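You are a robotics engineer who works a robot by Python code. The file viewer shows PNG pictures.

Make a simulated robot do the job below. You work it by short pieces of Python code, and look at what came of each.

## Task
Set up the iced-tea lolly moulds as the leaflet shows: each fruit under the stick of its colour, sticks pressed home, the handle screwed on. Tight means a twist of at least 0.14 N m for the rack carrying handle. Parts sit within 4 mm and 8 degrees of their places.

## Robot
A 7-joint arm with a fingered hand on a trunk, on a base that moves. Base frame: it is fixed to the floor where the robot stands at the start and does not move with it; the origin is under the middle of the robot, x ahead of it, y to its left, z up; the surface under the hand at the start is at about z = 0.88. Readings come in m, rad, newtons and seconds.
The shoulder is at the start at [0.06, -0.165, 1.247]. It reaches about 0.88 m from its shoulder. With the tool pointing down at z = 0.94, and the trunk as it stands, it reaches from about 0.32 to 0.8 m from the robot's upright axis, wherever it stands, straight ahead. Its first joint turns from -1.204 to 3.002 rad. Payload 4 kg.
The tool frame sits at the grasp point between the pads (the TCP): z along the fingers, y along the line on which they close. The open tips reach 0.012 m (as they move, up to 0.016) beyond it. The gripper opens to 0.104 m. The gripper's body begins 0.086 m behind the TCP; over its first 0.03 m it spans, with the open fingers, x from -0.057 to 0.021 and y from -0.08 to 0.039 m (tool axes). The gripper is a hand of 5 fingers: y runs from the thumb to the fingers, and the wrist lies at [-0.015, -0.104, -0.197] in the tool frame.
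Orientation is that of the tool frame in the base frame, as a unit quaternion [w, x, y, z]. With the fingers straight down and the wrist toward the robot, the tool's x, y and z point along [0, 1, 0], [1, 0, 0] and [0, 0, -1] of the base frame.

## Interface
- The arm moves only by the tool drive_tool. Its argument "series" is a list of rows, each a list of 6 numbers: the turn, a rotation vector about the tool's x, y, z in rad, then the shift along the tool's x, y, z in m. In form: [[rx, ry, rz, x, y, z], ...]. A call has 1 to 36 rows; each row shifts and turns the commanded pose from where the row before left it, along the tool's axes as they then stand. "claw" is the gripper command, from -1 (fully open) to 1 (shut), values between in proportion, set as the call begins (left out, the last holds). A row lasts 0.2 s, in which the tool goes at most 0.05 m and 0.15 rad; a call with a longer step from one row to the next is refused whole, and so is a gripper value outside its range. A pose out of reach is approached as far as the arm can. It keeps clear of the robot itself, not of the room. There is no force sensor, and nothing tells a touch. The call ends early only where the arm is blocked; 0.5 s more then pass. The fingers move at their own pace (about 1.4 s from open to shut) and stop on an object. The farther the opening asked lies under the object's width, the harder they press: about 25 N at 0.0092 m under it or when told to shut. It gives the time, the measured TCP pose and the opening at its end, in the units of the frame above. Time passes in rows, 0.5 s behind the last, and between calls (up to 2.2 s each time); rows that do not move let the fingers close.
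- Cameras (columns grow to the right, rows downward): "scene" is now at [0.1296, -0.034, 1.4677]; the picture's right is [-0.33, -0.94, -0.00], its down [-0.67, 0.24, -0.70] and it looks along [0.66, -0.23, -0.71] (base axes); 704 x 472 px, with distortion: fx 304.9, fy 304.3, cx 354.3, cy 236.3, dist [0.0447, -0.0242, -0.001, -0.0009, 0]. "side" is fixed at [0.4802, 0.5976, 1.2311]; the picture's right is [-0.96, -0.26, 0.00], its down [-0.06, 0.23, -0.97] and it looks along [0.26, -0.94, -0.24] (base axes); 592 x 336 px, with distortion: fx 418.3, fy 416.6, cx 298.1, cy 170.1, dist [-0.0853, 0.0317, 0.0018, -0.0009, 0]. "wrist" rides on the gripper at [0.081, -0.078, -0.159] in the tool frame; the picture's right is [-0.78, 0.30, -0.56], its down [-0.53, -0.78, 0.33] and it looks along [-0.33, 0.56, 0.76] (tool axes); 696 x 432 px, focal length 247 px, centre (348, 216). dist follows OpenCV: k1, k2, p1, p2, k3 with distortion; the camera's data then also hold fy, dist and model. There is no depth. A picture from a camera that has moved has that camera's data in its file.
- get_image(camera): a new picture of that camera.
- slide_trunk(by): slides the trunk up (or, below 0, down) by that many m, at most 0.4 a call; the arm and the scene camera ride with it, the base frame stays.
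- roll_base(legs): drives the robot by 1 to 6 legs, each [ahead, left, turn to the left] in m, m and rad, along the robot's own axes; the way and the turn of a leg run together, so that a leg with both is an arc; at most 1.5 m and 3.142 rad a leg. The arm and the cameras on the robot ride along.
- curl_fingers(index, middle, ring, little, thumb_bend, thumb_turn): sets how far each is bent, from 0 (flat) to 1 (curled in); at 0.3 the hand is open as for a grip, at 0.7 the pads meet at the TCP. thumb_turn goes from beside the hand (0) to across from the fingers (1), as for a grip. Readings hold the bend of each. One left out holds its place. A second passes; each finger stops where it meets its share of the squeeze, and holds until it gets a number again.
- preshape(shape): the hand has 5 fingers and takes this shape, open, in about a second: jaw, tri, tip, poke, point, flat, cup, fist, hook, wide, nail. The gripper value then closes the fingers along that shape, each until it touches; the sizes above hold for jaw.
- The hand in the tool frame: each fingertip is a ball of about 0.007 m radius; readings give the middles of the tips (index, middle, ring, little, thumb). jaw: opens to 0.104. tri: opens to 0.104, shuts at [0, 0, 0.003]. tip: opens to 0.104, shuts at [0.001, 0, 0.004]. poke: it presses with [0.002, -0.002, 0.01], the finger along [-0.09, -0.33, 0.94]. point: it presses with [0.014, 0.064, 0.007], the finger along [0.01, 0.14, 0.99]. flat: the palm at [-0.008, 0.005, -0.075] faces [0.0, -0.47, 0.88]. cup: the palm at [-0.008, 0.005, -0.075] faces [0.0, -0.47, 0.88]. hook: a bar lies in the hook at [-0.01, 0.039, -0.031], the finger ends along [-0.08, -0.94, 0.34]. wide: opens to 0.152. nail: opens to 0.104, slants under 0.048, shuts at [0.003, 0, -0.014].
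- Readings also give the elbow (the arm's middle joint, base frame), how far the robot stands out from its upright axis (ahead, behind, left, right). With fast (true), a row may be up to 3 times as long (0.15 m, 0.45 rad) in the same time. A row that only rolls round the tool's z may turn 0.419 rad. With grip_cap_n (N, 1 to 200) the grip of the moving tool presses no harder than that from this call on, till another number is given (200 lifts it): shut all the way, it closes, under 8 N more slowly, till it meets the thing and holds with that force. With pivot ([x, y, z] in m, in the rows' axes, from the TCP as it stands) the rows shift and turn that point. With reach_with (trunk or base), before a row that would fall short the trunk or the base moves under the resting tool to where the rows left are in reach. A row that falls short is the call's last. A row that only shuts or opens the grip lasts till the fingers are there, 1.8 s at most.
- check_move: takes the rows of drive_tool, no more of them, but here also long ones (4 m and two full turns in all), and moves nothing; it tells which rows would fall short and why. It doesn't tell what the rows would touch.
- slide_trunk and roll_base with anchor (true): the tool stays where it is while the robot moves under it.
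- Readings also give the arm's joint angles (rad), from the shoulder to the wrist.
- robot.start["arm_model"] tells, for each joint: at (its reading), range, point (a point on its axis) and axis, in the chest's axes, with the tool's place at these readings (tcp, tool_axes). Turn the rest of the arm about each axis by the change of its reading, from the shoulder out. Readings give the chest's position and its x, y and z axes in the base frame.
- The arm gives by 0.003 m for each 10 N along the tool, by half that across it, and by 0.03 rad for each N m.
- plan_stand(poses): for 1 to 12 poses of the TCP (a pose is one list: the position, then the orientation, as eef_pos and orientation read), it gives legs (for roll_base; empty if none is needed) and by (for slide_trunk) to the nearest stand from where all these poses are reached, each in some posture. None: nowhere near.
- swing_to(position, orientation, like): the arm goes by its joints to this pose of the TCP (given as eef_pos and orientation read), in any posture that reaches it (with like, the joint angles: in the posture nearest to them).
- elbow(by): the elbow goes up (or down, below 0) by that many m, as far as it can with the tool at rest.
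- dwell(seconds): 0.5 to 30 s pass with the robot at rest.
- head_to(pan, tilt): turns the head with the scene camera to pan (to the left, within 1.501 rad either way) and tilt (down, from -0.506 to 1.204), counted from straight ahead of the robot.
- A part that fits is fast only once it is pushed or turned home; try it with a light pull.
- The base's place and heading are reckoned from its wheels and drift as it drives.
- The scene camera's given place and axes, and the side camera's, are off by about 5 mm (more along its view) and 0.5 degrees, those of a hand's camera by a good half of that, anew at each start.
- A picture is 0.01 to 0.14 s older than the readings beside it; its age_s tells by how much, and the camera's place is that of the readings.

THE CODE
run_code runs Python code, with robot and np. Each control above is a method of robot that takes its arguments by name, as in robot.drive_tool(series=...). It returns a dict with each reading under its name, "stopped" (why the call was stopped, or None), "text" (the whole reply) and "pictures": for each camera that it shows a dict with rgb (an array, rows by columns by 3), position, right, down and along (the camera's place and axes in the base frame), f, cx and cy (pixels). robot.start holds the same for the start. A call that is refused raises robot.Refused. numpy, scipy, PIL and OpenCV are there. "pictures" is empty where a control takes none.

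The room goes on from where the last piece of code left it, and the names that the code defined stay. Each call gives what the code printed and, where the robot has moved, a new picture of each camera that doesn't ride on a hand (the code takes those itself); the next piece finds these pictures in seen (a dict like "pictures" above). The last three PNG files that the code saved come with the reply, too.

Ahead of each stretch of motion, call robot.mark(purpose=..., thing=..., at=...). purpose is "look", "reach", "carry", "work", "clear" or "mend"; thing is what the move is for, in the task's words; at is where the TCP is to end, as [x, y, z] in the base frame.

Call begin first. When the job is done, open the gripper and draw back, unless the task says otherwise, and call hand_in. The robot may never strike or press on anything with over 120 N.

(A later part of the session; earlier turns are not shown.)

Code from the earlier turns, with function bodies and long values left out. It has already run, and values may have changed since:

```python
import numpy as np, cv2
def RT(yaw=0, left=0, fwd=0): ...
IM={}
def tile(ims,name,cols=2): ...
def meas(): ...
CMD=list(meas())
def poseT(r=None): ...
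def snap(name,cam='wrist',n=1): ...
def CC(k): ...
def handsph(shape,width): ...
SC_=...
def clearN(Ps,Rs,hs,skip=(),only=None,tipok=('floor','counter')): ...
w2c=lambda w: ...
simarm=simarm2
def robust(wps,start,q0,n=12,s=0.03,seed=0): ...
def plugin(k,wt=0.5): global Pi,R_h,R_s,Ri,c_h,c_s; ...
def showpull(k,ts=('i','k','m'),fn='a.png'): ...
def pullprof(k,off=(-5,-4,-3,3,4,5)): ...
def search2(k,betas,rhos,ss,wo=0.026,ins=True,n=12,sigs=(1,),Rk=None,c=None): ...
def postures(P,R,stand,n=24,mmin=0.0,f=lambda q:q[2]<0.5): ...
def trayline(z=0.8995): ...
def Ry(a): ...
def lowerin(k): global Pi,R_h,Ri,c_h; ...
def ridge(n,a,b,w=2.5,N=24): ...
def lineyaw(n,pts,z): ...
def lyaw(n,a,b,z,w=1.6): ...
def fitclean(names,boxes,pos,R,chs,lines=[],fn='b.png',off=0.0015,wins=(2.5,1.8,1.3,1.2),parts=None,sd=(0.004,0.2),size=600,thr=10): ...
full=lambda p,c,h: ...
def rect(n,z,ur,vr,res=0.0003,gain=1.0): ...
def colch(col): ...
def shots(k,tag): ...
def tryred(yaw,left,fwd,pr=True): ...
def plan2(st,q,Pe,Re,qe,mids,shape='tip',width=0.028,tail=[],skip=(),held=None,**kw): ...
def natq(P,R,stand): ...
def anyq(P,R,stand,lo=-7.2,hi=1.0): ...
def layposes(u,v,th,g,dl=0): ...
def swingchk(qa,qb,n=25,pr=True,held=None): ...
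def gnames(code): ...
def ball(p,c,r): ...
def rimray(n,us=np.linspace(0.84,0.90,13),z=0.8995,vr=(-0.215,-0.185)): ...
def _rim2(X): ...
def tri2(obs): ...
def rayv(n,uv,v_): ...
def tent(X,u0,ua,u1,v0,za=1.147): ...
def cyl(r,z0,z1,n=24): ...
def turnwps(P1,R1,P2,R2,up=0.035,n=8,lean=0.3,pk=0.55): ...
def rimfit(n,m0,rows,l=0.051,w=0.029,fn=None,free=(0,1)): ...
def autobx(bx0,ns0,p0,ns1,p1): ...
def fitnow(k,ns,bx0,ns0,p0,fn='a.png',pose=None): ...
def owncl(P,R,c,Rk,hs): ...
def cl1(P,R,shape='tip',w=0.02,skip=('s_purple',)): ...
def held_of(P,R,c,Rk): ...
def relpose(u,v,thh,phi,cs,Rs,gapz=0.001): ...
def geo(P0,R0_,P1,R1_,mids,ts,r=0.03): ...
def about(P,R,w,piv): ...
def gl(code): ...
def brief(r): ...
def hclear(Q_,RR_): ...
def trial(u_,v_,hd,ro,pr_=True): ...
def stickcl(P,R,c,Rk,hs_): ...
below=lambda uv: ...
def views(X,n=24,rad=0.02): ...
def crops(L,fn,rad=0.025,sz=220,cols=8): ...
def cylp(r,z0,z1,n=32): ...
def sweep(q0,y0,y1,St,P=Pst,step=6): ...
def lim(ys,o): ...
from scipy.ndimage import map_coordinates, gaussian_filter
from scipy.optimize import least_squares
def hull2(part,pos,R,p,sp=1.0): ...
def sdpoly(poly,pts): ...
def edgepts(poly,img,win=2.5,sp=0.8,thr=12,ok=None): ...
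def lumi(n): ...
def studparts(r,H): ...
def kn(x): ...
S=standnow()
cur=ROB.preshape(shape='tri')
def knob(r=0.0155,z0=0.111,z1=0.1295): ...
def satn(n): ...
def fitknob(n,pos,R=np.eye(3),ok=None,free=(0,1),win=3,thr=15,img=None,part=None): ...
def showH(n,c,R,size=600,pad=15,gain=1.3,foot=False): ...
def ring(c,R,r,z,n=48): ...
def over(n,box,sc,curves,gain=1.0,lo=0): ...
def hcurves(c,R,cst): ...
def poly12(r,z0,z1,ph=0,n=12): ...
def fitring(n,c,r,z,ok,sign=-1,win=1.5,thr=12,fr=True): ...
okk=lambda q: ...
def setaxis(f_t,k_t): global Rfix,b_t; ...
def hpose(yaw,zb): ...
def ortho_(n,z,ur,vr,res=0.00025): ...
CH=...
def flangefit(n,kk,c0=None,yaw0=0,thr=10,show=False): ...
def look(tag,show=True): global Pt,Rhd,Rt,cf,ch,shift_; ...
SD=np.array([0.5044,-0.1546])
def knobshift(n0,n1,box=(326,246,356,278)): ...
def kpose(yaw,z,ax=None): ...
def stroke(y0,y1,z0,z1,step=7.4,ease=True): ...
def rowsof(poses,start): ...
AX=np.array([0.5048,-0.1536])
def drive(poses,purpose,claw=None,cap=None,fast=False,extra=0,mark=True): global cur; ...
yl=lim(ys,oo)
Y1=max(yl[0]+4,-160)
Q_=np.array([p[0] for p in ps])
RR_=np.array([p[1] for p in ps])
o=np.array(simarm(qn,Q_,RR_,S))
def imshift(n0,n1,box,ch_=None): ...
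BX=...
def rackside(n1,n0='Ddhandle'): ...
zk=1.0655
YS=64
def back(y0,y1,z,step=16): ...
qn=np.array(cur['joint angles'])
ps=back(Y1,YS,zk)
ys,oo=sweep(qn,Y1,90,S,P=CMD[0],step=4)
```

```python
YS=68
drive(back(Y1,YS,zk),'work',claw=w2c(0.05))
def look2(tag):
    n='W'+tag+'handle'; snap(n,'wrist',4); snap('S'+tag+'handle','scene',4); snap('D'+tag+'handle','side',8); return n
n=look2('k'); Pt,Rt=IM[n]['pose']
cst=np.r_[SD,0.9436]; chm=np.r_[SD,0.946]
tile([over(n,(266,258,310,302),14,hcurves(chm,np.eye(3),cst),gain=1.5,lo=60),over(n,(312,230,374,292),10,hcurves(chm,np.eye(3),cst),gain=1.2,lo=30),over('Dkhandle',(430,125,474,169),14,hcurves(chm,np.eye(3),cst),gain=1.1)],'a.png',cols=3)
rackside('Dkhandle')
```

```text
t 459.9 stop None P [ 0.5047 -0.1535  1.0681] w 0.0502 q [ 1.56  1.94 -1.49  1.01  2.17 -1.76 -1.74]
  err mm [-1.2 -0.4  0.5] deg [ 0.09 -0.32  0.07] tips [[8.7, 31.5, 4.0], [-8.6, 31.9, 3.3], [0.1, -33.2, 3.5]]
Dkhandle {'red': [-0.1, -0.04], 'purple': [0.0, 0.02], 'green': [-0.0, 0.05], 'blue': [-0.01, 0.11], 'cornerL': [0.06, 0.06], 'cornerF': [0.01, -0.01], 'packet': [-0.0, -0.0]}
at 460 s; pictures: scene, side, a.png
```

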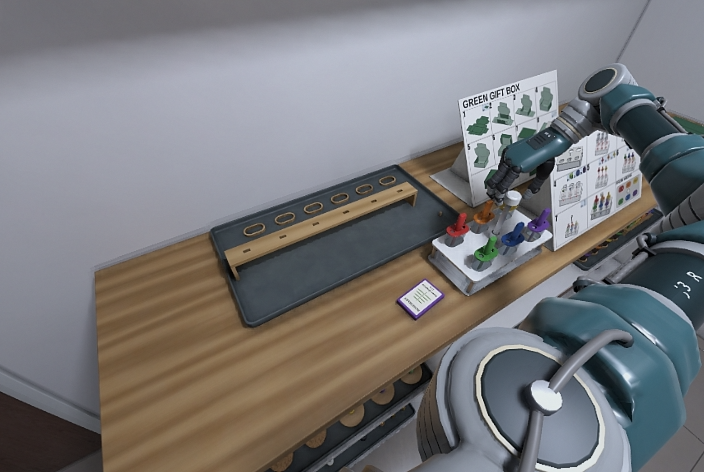

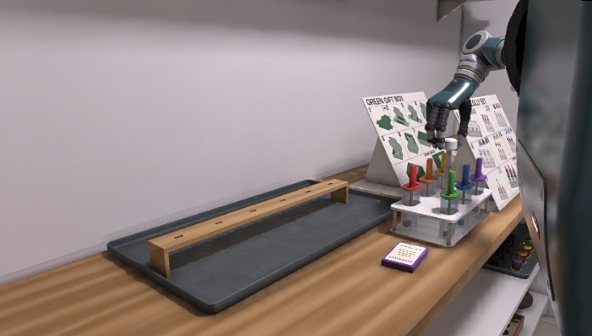

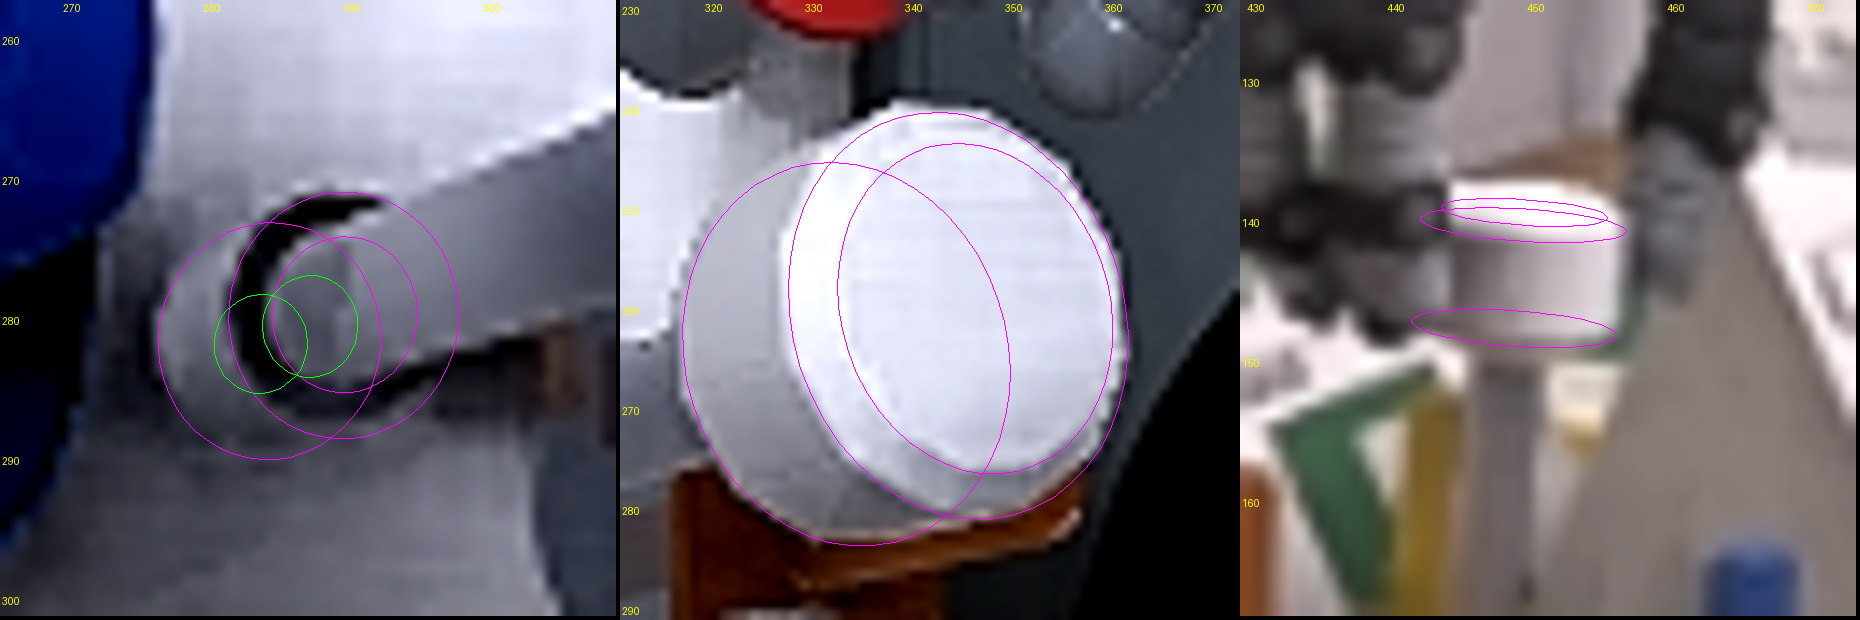

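```python
def knobtop(n,cols=(448,453)):
    a=IM[n]['rgb'].astype(float)[:,cols[0]:cols[1],2].mean(1); s=np.arange(130,143,0.02); v=map_coordinates(a,[s],order=1)
    lo=a[133:135].mean(); hi=a[137:140].max(); i=np.where((v>(lo+hi)/2)&(s>134))[0][0]; return round(s[i],2),round(lo),round(hi)
for t in 'efghk': print(t,knobtop('D%shandle'%t), imshift('Dhhandle','D%shandle'%t,(448,133,456,143)))
def knobphase(n,c0,ok=None,sign=1,thr=12,show=None,free=True):
    p=CC(n); img=sign*lumi(n)
    def part(ph,r): return np.vstack([poly12(r,0.111,0.1265,ph),poly12(r-0.0028,0.1300,0.1300,ph)])
    E=edgepts(hull2(knob(0.0155),c0,np.eye(3),p),img,win=2.5,thr=thr,ok=ok,sp=0.5)
    R_=[]
    for ph in np.radians(np.arange(0,30,2.5)):
        o=least_squares(lambda x:sdpoly(hull2(part(ph,x[3]),c0+x[:3],np.eye(3),p),E),[0,0,0,0.016],x_scale=0.001,loss='soft_l1',f_scale=0.3)
        R_.append((o.cost,ph,o.x))
    R_.sort(key=lambda x:x[0]); c_,ph,x=R_[0]
    o=least_squares(lambda x:sdpoly(hull2(part(x[4],x[3]),c0+x[:3],np.eye(3),p),E),np.r_[x,ph],x_scale=[.001]*4+[0.05],loss='soft_l1',f_scale=0.3)
    print(n,'n',len(E),'cost %.2f..%.2f'%(o.cost,R_[-1][0]),'d',(o.x[:4]*1000).round(1),'phase %.1f'%(np.degrees(o.x[4])%30))
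    return o.x,hull2(part(o.x[4],o.x[3]),c0+o.x[:3],np.eye(3),p)
xk,hk=knobphase('Wkhandle',chm)
okk=lambda q:(q[0]<326 and q[1]<275) or (q[0]>357 and q[1]>250) or (q[1]>277 and q[0]>338) or (q[1]<243 and 338<q[0]<350)
xh,hh=knobphase('Whhandle',chm+[0,0.001,0],ok=okk)
tile([over('Wkhandle',(312,230,374,292),12,[(np.vstack([hk,hk[:1]]),(255,0,255))],gain=1.1),over('Whhandle',(312,230,374,292),12,[(np.vstack([hh,hh[:1]]),(255,0,255))],gain=1.1)],'a.png')
```

```text
e (np.float64(134.0), 201, 155) [ 0.34 -5.28]
f (np.float64(135.82), 134, 191) [ 0.55 -2.1 ]
g (np.float64(136.78), 133, 212) [ 0.07 -0.89]
h (np.float64(137.66), 132, 206) [ 0. -0.]
k (np.float64(137.72), 131, 239) [-0.71  0.12]
Wkhandle n 249 cost 7.57..16.57 d [-5.7 -1.8  8.9 15.2] phase 20.1
Whhandle n 170 cost 12.30..17.12 d [-11.8  -3.5  19.7  13.9] phase 17.9
at 460 s; pictures: a.png
```

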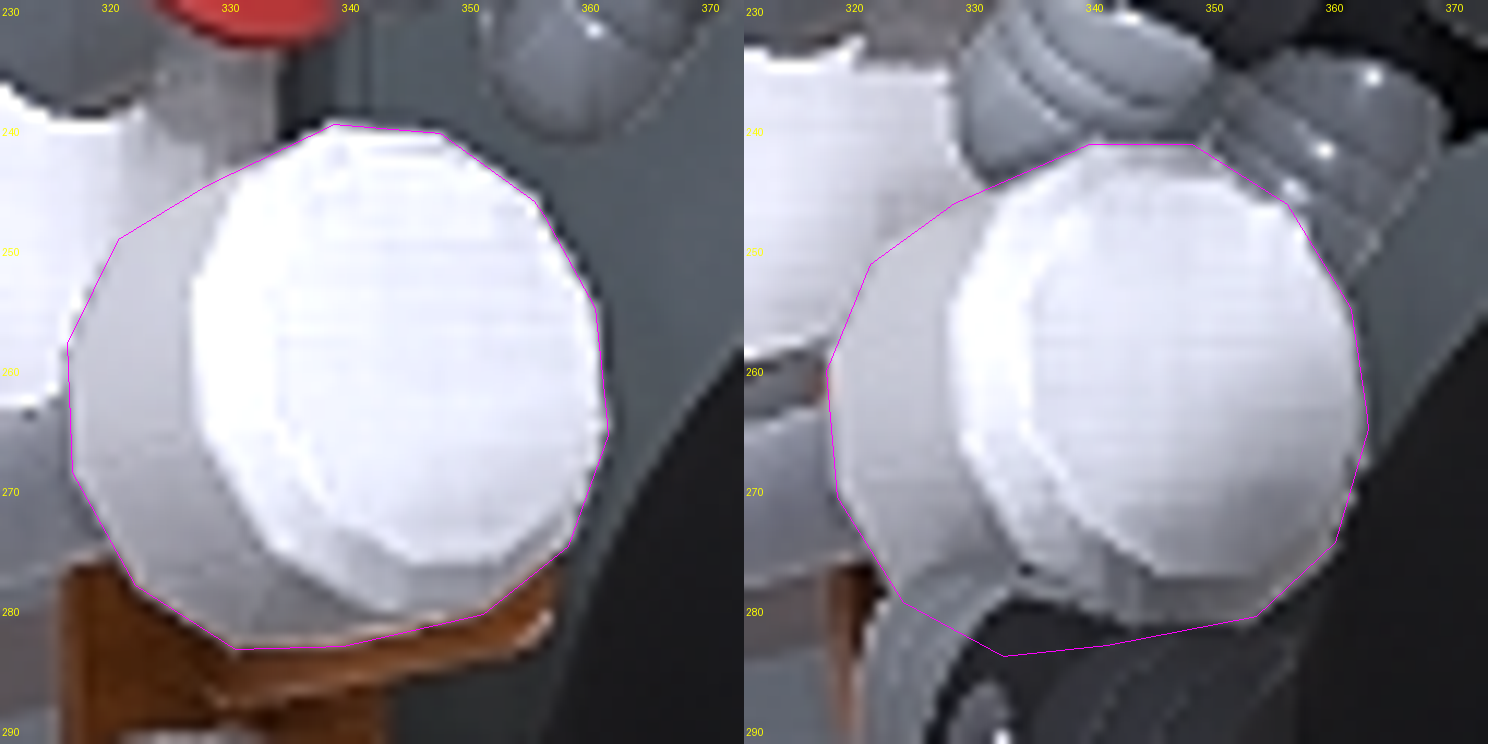

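```python
def fullstroke(y0,y1,z0,z1,cap,nz=3,step=7.6):
    ps=[(CMD[0].copy(),CMD[1].copy())]*nz+stroke(y0,y1,z0,z1,step=step)
    drive(ps,'work',claw=1,cap=cap)
qn=np.array(cur['joint angles'])
ys,oo=sweep(qn,YS,-200,S,P=CMD[0],step=4); yl=lim(ys,oo); print(yl,np.abs(oo[:,5]).min())
Y1=max(yl[0]+4,-150)
fullstroke(YS,Y1,zk,zk-0.0011,9); zk-=0.0007
n=look2('l'); rackside('Dlhandle')
tile([over(x,(312,230,374,292),10,[],gain=1.6,lo=0) for x in ('Wkhandle','Wjhandle','Wlhandle')],'a.png',cols=3)
```

```text
(-152, array([ 0.68,  1.9 , -1.  ,  1.43,  1.5 , -1.87,  2.51])) 0.6203837460255882
t 468.1 stop None P [ 0.5041 -0.1533  1.0683] w 0.0246 q [ 0.67  1.95 -1.    1.49  1.5  -1.83  2.48]
  err mm [-0.1  0.7  1.4] deg [-0.17  0.08 -0.15] tips [[8.7, 17.5, 5.1], [-9.4, 18.7, 3.7], [0.0, -20.8, 2.9]]
Dlhandle {'red': [-0.25, 0.21], 'purple': [-0.15, 0.05], 'green': [-0.22, -0.13], 'blue': [0.26, -0.07], 'cornerL': [-0.13, -0.08], 'cornerF': [0.16, -0.15], 'packet': [-0.52, 0.16]}
at 468 s; pictures: scene, side, a.png
```

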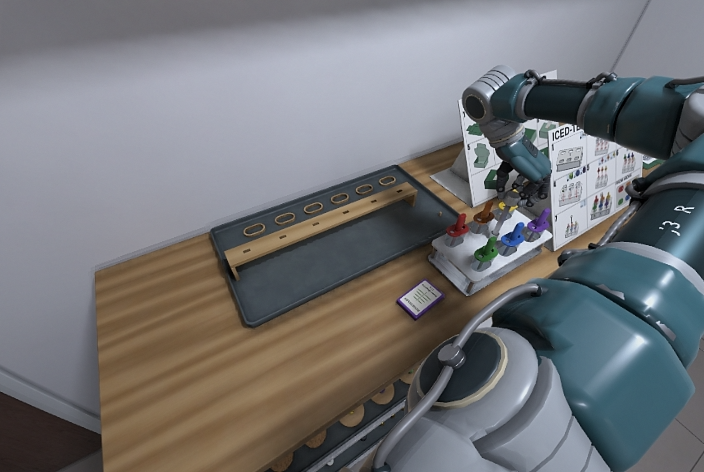

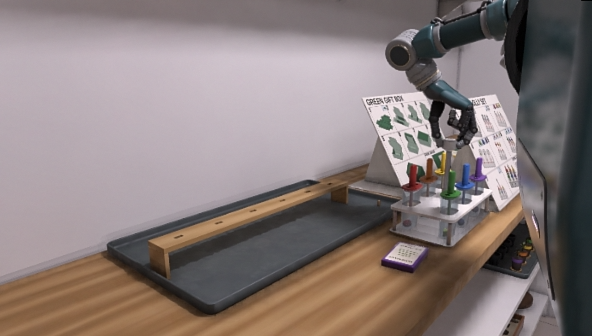

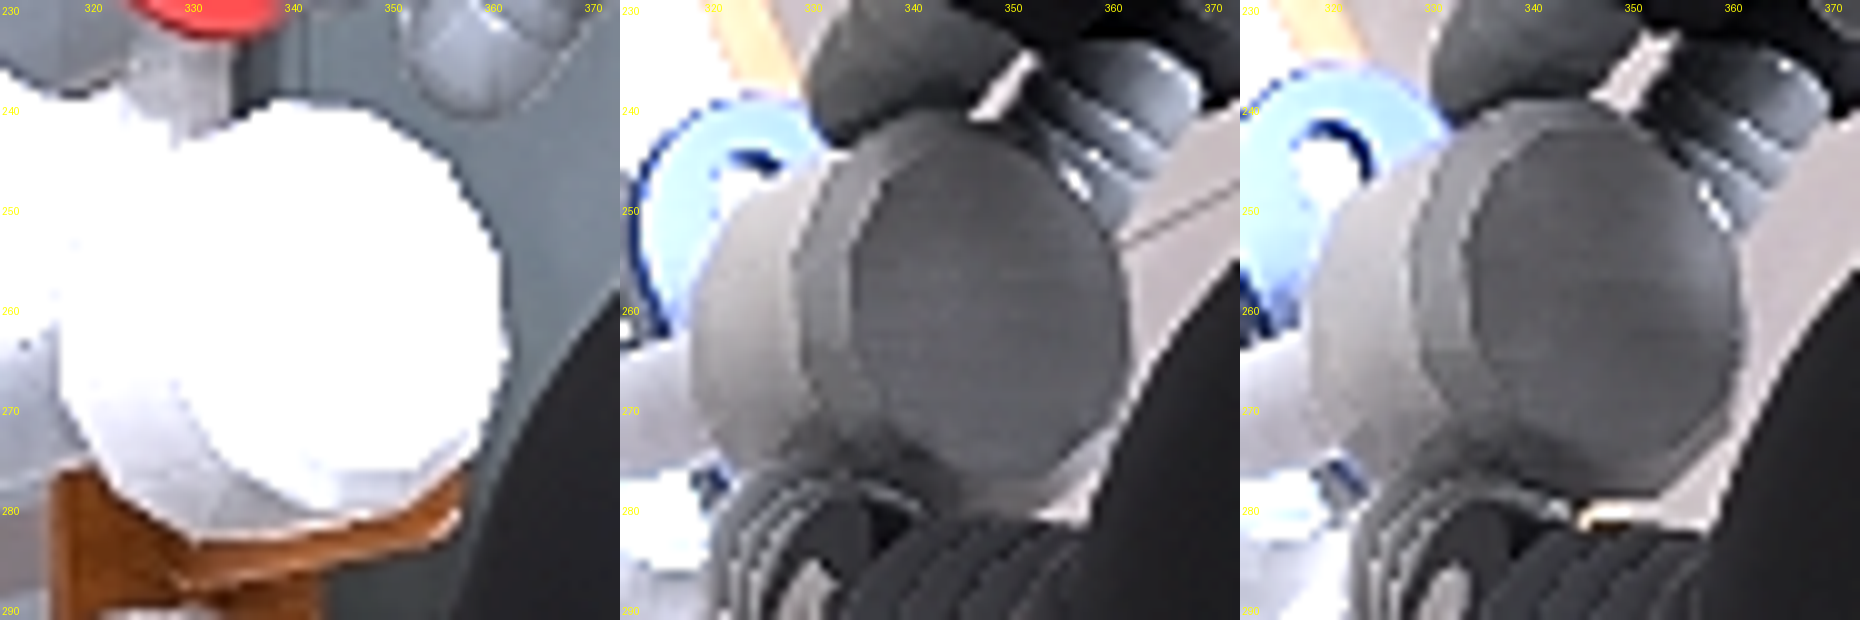

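```python
drive(back(Y1,YS,zk),'work',claw=w2c(0.05))
n=look2('m'); rackside('Dmhandle')
xm,hm=knobphase('Wmhandle',chm); print('expected',(20.1-(YS-Y1))%30,Y1)
print(knobtop('Dmhandle'),imshift('Dkhandle','Dmhandle',(446,133,456,143)),imshift('Dkhandle','Dmhandle',(450,144,458,153)),imshift('Skhandle','Smhandle',(503,188,522,208)))
tile([over(x,(430,125,474,169),12,[],gain=1.1) for x in ('Dkhandle','Dmhandle')]+[over('Wmhandle',(312,236,374,292),9,[(np.vstack([hm,hm[:1]]),(255,0,255))],gain=1.1)],'a.png',cols=3)
```

```text
t 473.3 stop None P [ 0.5047 -0.1543  1.0686] w 0.0490 q [ 1.54  1.94 -1.49  1.01  2.18 -1.76 -1.75]
  err mm [-0.  -1.6  1.8] deg [ 0.02 -0.12 -0.08] tips [[9.1, 31.8, 4.7], [-7.1, 31.8, 3.9], [0.6, -32.9, 2.5]]
Dmhandle {'red': [-0.2, -0.01], 'purple': [-0.0, 0.03], 'green': [-0.0, 0.06], 'blue': [-0.04, 0.21], 'cornerL': [0.04, 0.05], 'cornerF': [-0.0, -0.0], 'packet': [-0.0, -0.0]}
Wmhandle n 250 cost 6.98..14.83 d [-5.6 -2.9  8.6 15.2] phase 17.5
expected 14.099999999999994 -148
(np.float64(138.32), 131, 244) [-0.04  0.29] [0.03 0.11] [-0.19  0.5 ]
at 473 s; pictures: scene, side, a.png
```

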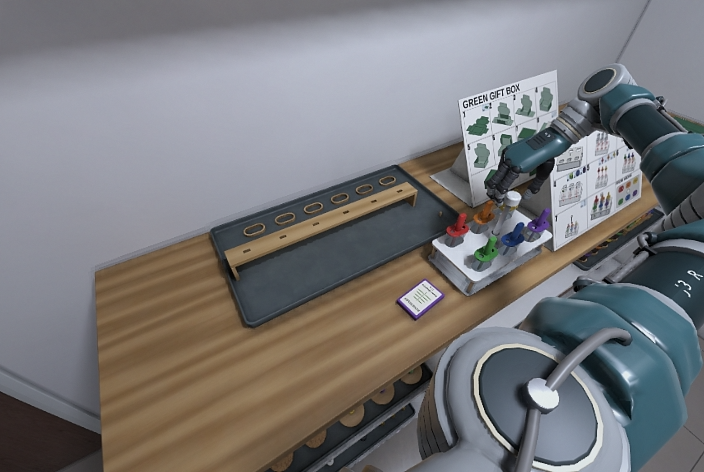

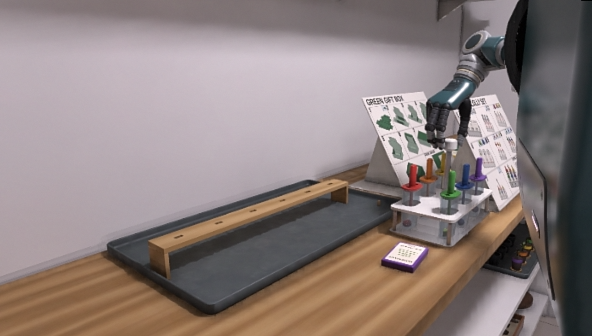

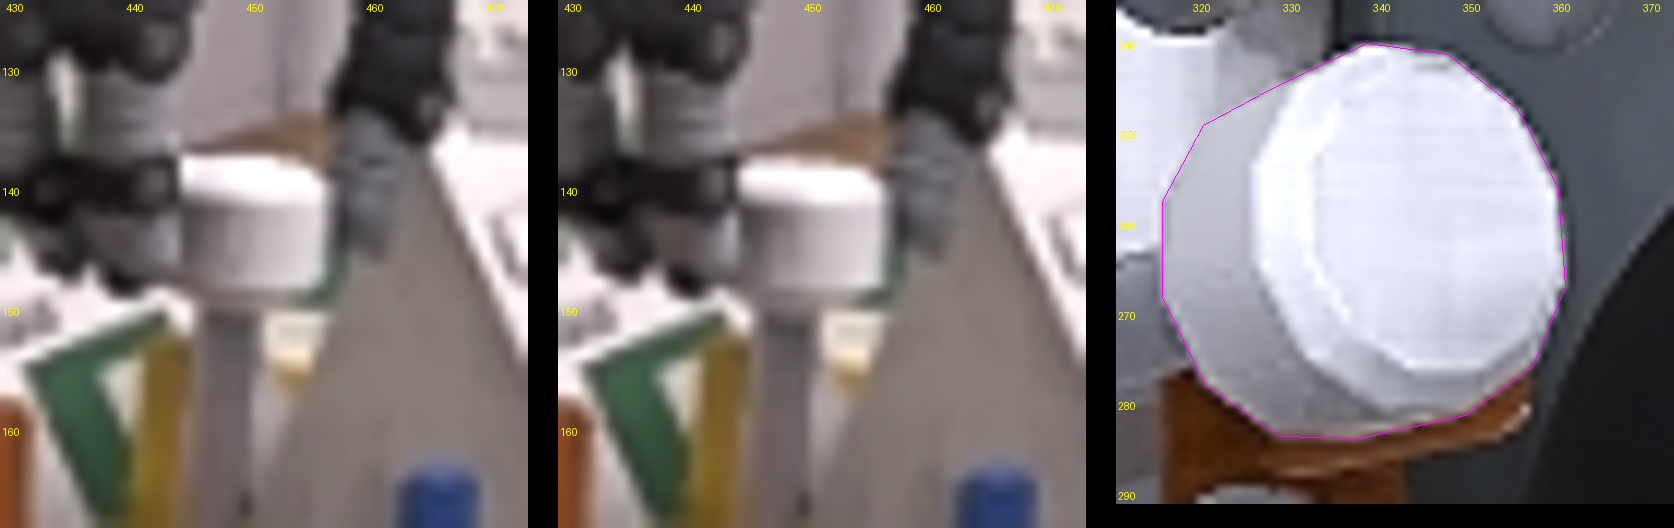

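```python
fullstroke(YS,Y1,zk,zk-0.0010,9); zk-=0.0007
n=look2('n'); rackside('Dnhandle','Dlhandle')
tile([over(x,(312,230,374,292),10,[],gain=1.6,lo=0) for x in ('Wjhandle','Wlhandle','Wnhandle')],'a.png',cols=3)
```

```text
t 481.4 stop None P [ 0.5048 -0.1534  1.0676] w 0.0245 q [ 0.57  1.97 -0.96  1.49  1.55 -1.78  2.48]
  err mm [0.2 1.2 1.4] deg [-0.11 -0.08 -0.03] tips [[9.2, 17.9, 4.2], [-7.2, 18.5, 3.7], [0.5, -21.4, 2.9]]
Dnhandle {'red': [0.03, -0.25], 'purple': [-0.01, 0.01], 'green': [0.06, 0.14], 'blue': [-0.01, 0.02], 'cornerL': [0.05, -0.01], 'cornerF': [-0.03, 0.02], 'packet': [0.05, -0.03]}
at 481 s; pictures: scene, side, a.png
```

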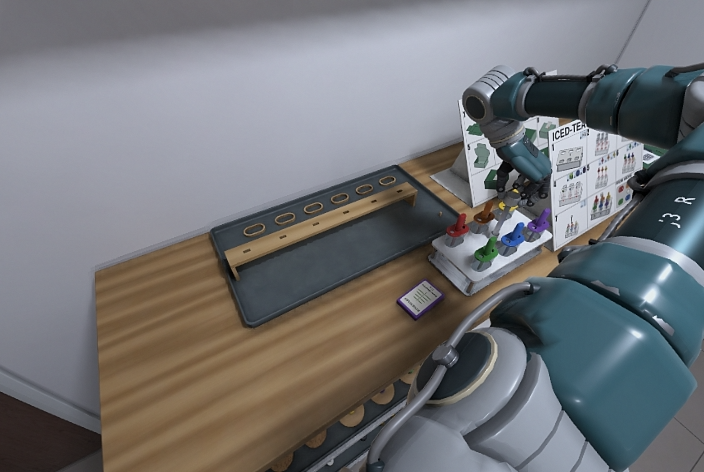

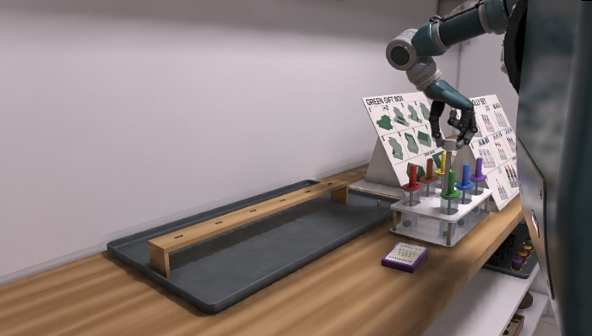

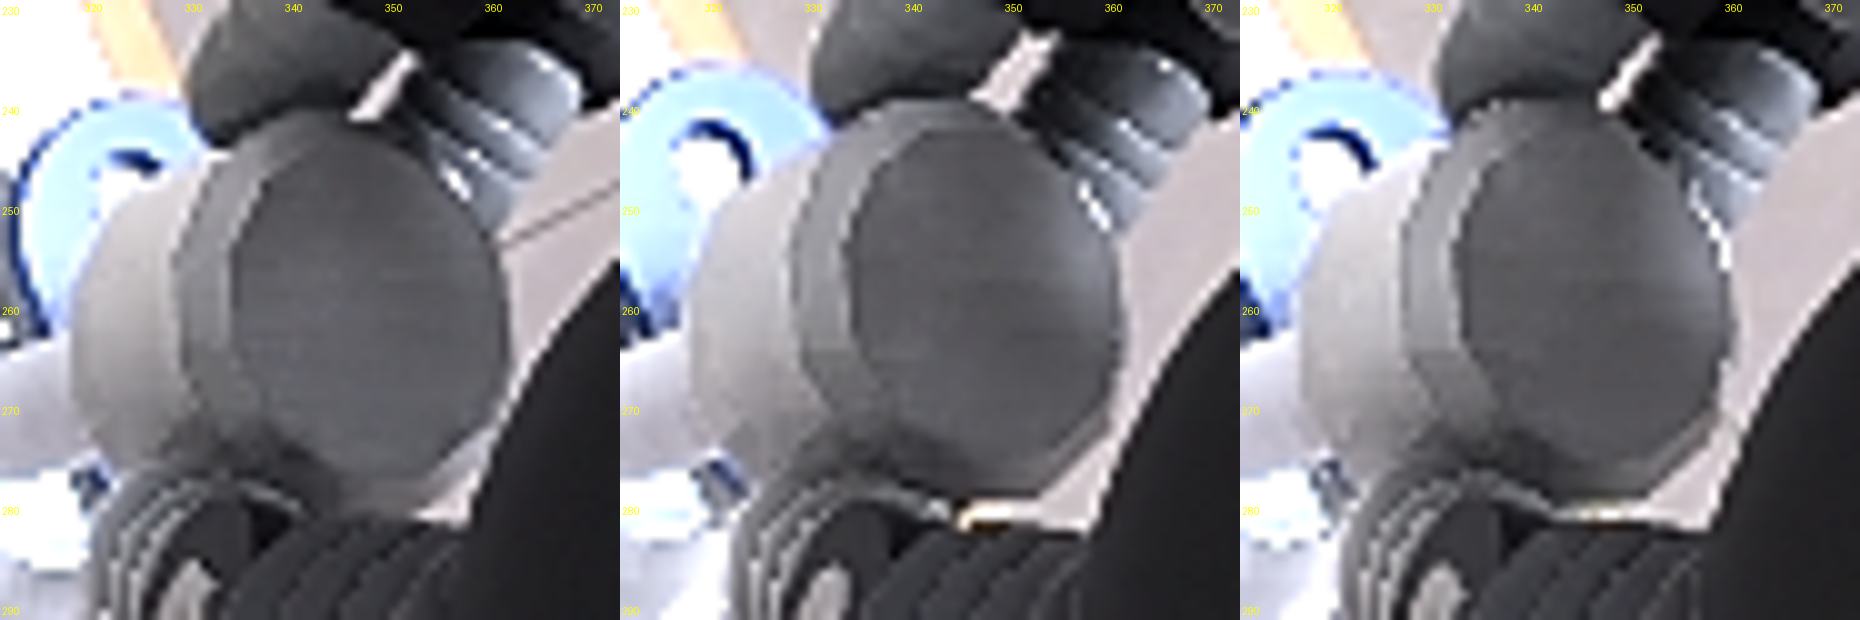

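```python
qn=np.array(cur['joint angles'])
ys,oo=sweep(qn,Y1,90,S,P=CMD[0],step=4); print(lim(ys,oo),np.abs(oo[:,5]).min(),np.abs(np.diff(oo[:,:7],axis=0)).max(0).round(2))
if np.abs(oo[:,5]).min()>0.4:
    drive(back(Y1,YS,zk),'work',claw=w2c(0.05))
    n=look2('o'); rackside('Dohandle')
    xo,ho=knobphase('Wohandle',chm); print('expected',(17.5-(YS-Y1))%30,Y1)
    print(knobtop('Dohandle'),imshift('Dmhandle','Dohandle',(446,133,456,143)),imshift('Dmhandle','Dohandle',(450,144,458,153)),imshift('Smhandle','Sohandle',(503,188,522,208)))
    tile([over(x,(430,125,474,169),12,[],gain=1.1) for x in ('Dmhandle','Dohandle')]+[over('Wohandle',(312,236,374,292),9,[(np.vstack([ho,ho[:1]]),(255,0,255))],gain=1.1)],'a.png',cols=3)
```

```text
(78, array([ 1.5 ,  1.85, -1.51,  0.87,  2.18, -1.86, -1.95])) 0.541940444626376 [0.06 0.03 0.02 0.04 0.08 0.05 0.15]
t 487.3 stop None P [ 0.5052 -0.1525  1.0691] w 0.0494 q [ 1.52  1.95 -1.49  1.01  2.2  -1.75 -1.75]
  err mm [-0.3  0.3  2.4] deg [ 0.19 -0.11 -0.09] tips [[9.0, 31.7, 3.8], [-8.7, 31.9, 4.5], [0.7, -33.1, 3.1]]
Dohandle {'red': [-0.25, 0.0], 'purple': [-0.0, 0.01], 'green': [0.0, 0.06], 'blue': [-0.03, 0.21], 'cornerL': [0.11, 0.07], 'cornerF': [0.01, -0.04], 'packet': [-0.0, 0.0]}
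Wohandle n 252 cost 9.90..18.11 d [-5.6 -3.1  7.8 15.1] phase 16.1
expected 11.5 -148
(np.float64(138.62), 132, 237) [0.05 0.38] [-0.01  0.2 ] [-0.45  0.52]
at 487 s; pictures: scene, side, a.png
```

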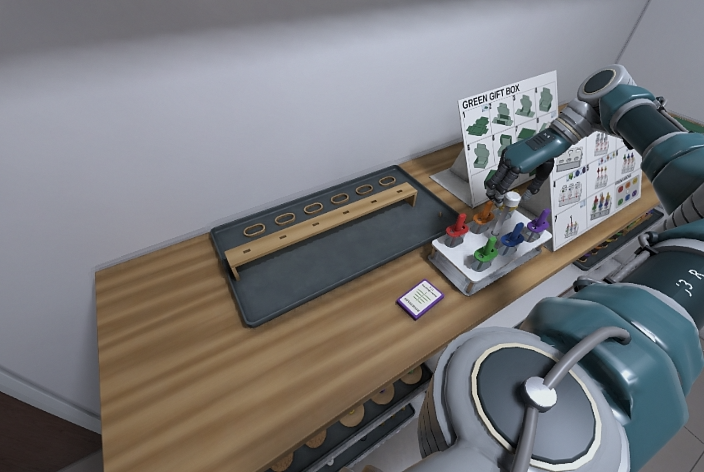

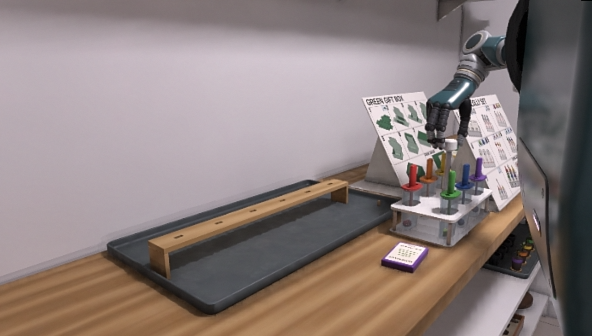

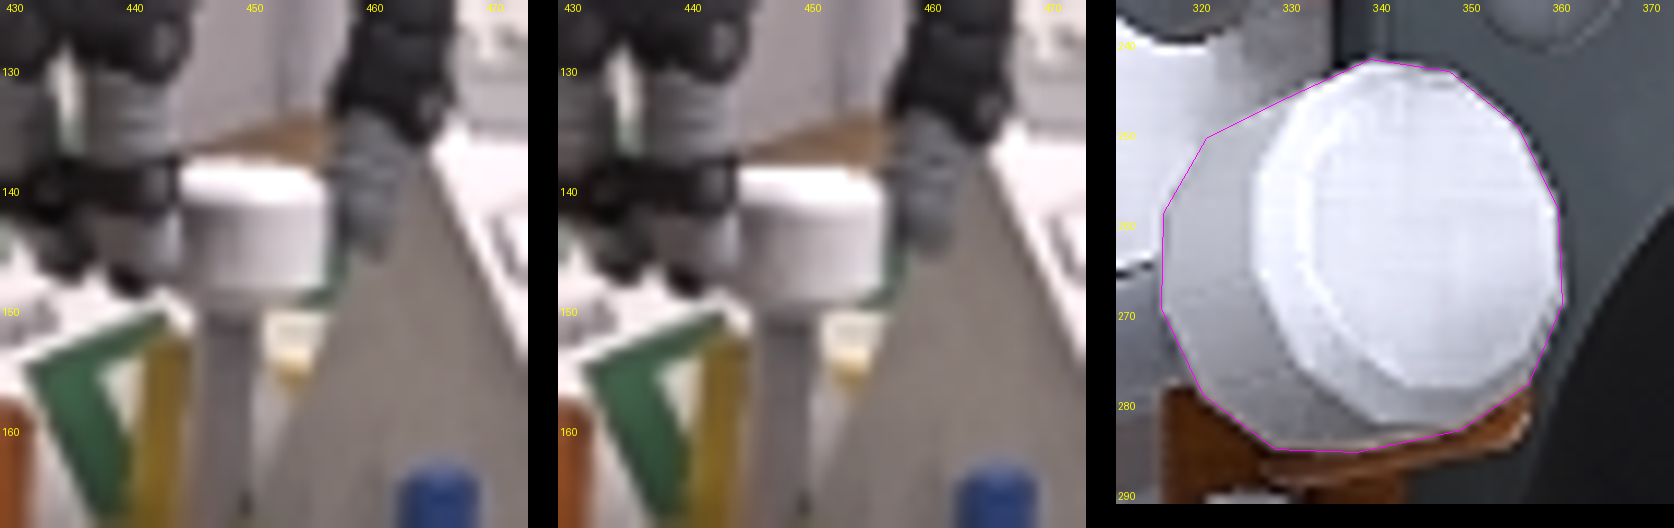

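```python
P,R=meas(); print(P-CMD[0],poseT(cur)[0]-CMD[0])
CMD[0]=CMD[0]+0.7*(P-CMD[0]); zk=1.0645
fullstroke(YS,-42,zk,zk-0.0005,9); zk-=0.0005
n=look2('p'); rackside('Dphandle','Dihandle')
tile([over(x,(312,230,374,292),10,[],gain=1.6,lo=0) for x in ('Wihandle','Wphandle')],'a.png',cols=3)
```

```text
[-0.0003  0.0003  0.0024] [0.0003 0.0002 0.0026]
t 492.5 stop None P [ 0.5049 -0.1533  1.0674] w 0.0245 q [ 0.81  2.39 -1.42  1.86  1.47 -0.52  0.84]
  err mm [-0.8  0.4  0.6] deg [-0.21 -0.49 -0.14] tips [[9.1, 16.5, 3.4], [-8.8, 17.6, 4.2], [0.3, -22.0, 1.8]]
Dphandle {'red': [-0.2, -0.13], 'purple': [0.01, 0.04], 'green': [0.15, -0.13], 'blue': [-0.01, 0.03], 'cornerL': [-0.05, 0.02], 'cornerF': [-0.0, 0.04], 'packet': [-0.11, 0.05]}
at 492 s; pictures: scene, side, a.png
```

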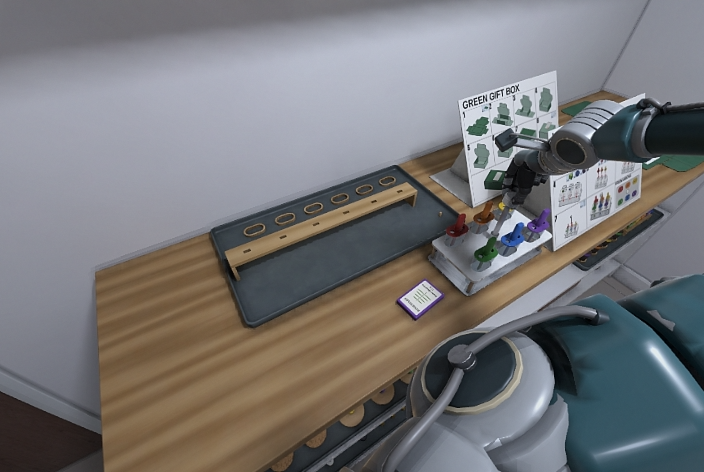

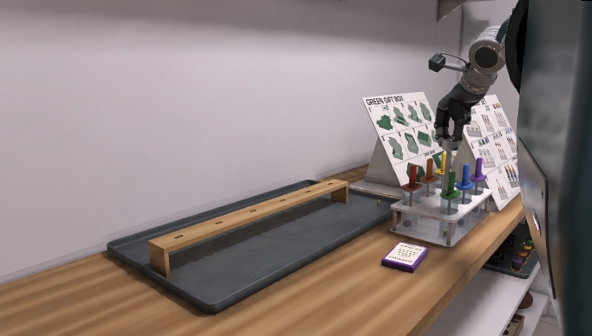

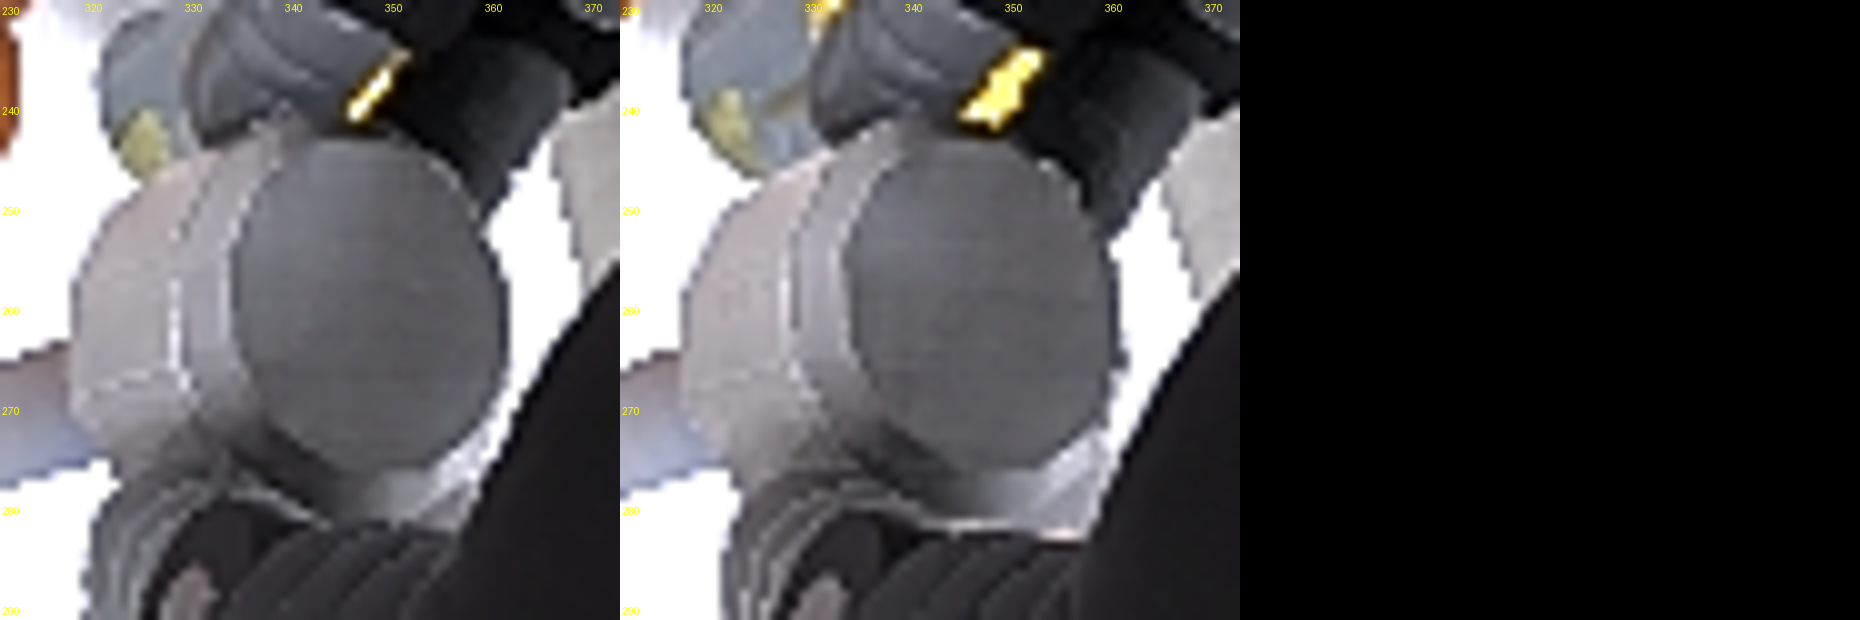

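```python
qn=np.array(cur['joint angles'])
ys,oo=sweep(qn,-42,-200,S,P=CMD[0],step=4); yl=lim(ys,oo); print(yl,np.abs(oo[:,5]).min())
Y1=-148
drive(stroke(-42,Y1,zk,zk-0.0005),'work'); zk-=0.0005
n=look2('q'); rackside('Dqhandle','Dnhandle')
tile([over(x,(312,230,374,292),10,[],gain=1.6,lo=0) for x in ('Wlhandle','Wnhandle','Wqhandle')],'a.png',cols=3)
```

```text
(-168, array([ 0.4 ,  1.89, -0.83,  1.27,  1.71, -1.88,  2.68])) 0.520630151472588
t 496.0 stop None P [ 0.5041 -0.1527  1.0679] w 0.0246 q [ 0.44  2.01 -0.92  1.5   1.62 -1.71  2.49]
  err mm [-0.3  1.1  1.6] deg [-0.32  0.03 -0.39] tips [[9.1, 16.5, 3.4], [-8.8, 17.6, 4.2], [1.0, -21.6, 3.3]]
Dqhandle {'red': [-0.02, -0.09], 'purple': [-0.0, 0.01], 'green': [0.07, -0.02], 'blue': [-0.01, -0.02], 'cornerL': [-0.05, -0.05], 'cornerF': [-0.06, 0.03], 'packet': [0.05, -0.06]}
at 496 s; pictures: scene, side, a.png
```

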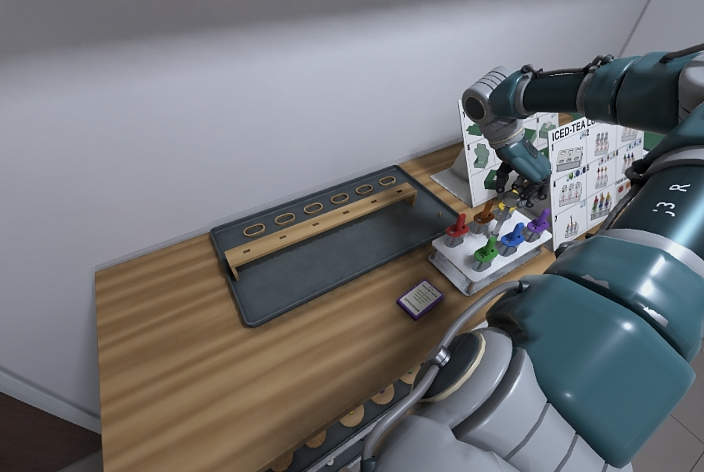

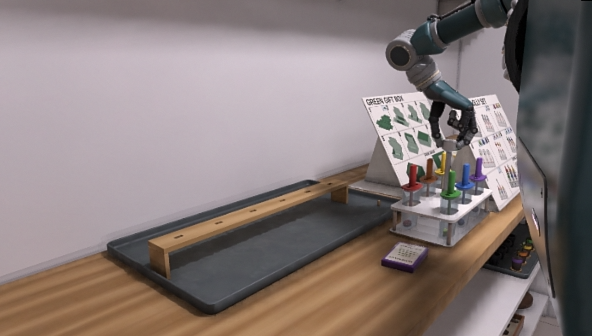

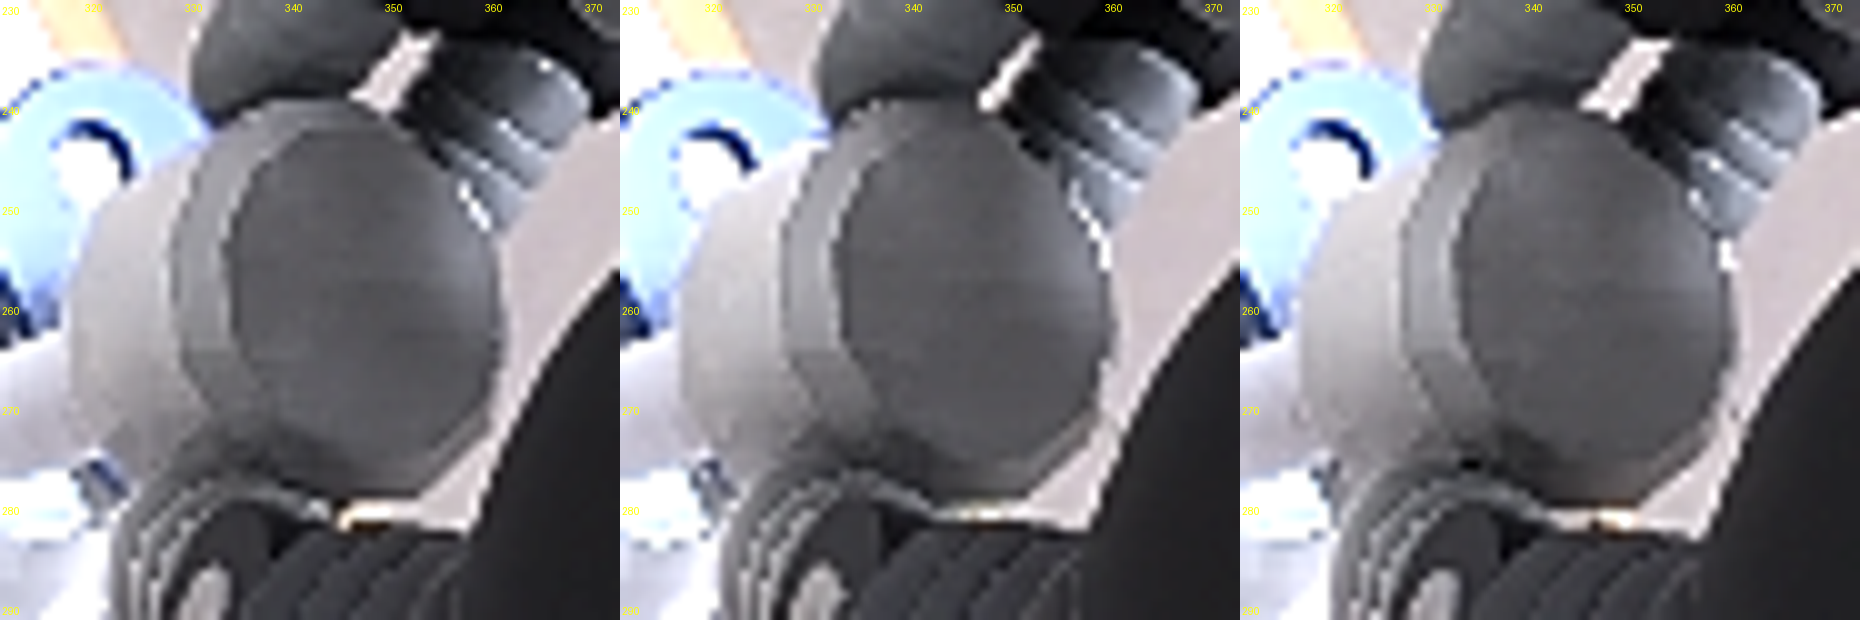

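```python
qn=np.array(cur['joint angles'])
ys,oo=sweep(qn,Y1,90,S,P=CMD[0],step=4); print(lim(ys,oo),np.abs(oo[:,5]).min(),np.abs(np.diff(oo[:,:7],axis=0)).max(0).round(2))
P,R=meas(); CMD[0]=CMD[0]+0.4*(P-CMD[0])*[0,0,1]
if np.abs(oo[:,5]).min()>0.38:
    drive(back(Y1,YS,zk),'work',claw=w2c(0.05))
    n=look2('r'); rackside('Drhandle')
    xr,hr=knobphase('Wrhandle',chm); print('expected',(16.1-(YS-Y1))%30,Y1)
    print(knobtop('Drhandle'),imshift('Dohandle','Drhandle',(446,133,456,143)),imshift('Dohandle','Drhandle',(450,144,458,153)),imshift('Sohandle','Srhandle',(503,188,522,208)))
    print('since k',imshift('Dkhandle','Drhandle',(446,133,456,143)))
    tile([over(x,(430,125,474,169),12,[],gain=1.1) for x in ('Dohandle','Drhandle')]+[over('Wrhandle',(312,236,374,292),9,[(np.vstack([hr,hr[:1]]),(255,0,255))],gain=1.1)],'a.png',cols=3)
    tile([over(x,(268,260,308,300),14,[],gain=1.6,lo=50) for x in ('Wkhandle','Wohandle','Wrhandle')],'b.png',cols=3)
```

```text
(78, array([ 1.49,  1.85, -1.5 ,  0.87,  2.19, -1.86, -1.95])) 0.4844659481050658 [0.06 0.03 0.02 0.04 0.08 0.05 0.16]
t 501.1 stop None P [ 0.505  -0.1533  1.0662] w 0.0498 q [ 1.51  1.95 -1.49  1.01  2.21 -1.74 -1.75]
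  err mm [-0.4 -0.5  0.4] deg [ 0.    0.02 -0.06] tips [[8.9, 32.1, 4.3], [-9.0, 31.9, 4.7], [-0.5, -33.6, 2.9]]
Drhandle {'red': [-0.36, -0.01], 'purple': [-0.01, 0.02], 'green': [-0.01, 0.09], 'blue': [-0.03, 0.29], 'cornerL': [0.11, 0.07], 'cornerF': [0.01, -0.02], 'packet': [-0.0, 0.0]}
Wrhandle n 250 cost 14.24..22.90 d [-5.8 -3.4  8.3 15. ] phase 12.5
expected 10.099999999999994 -148
(np.float64(138.66), 131, 212) [-0.3   0.19] [0.02 0.15] [-0.07  0.29]
since k [-0.25  0.91]
at 501 s; pictures: scene, side, a.png, b.png
```

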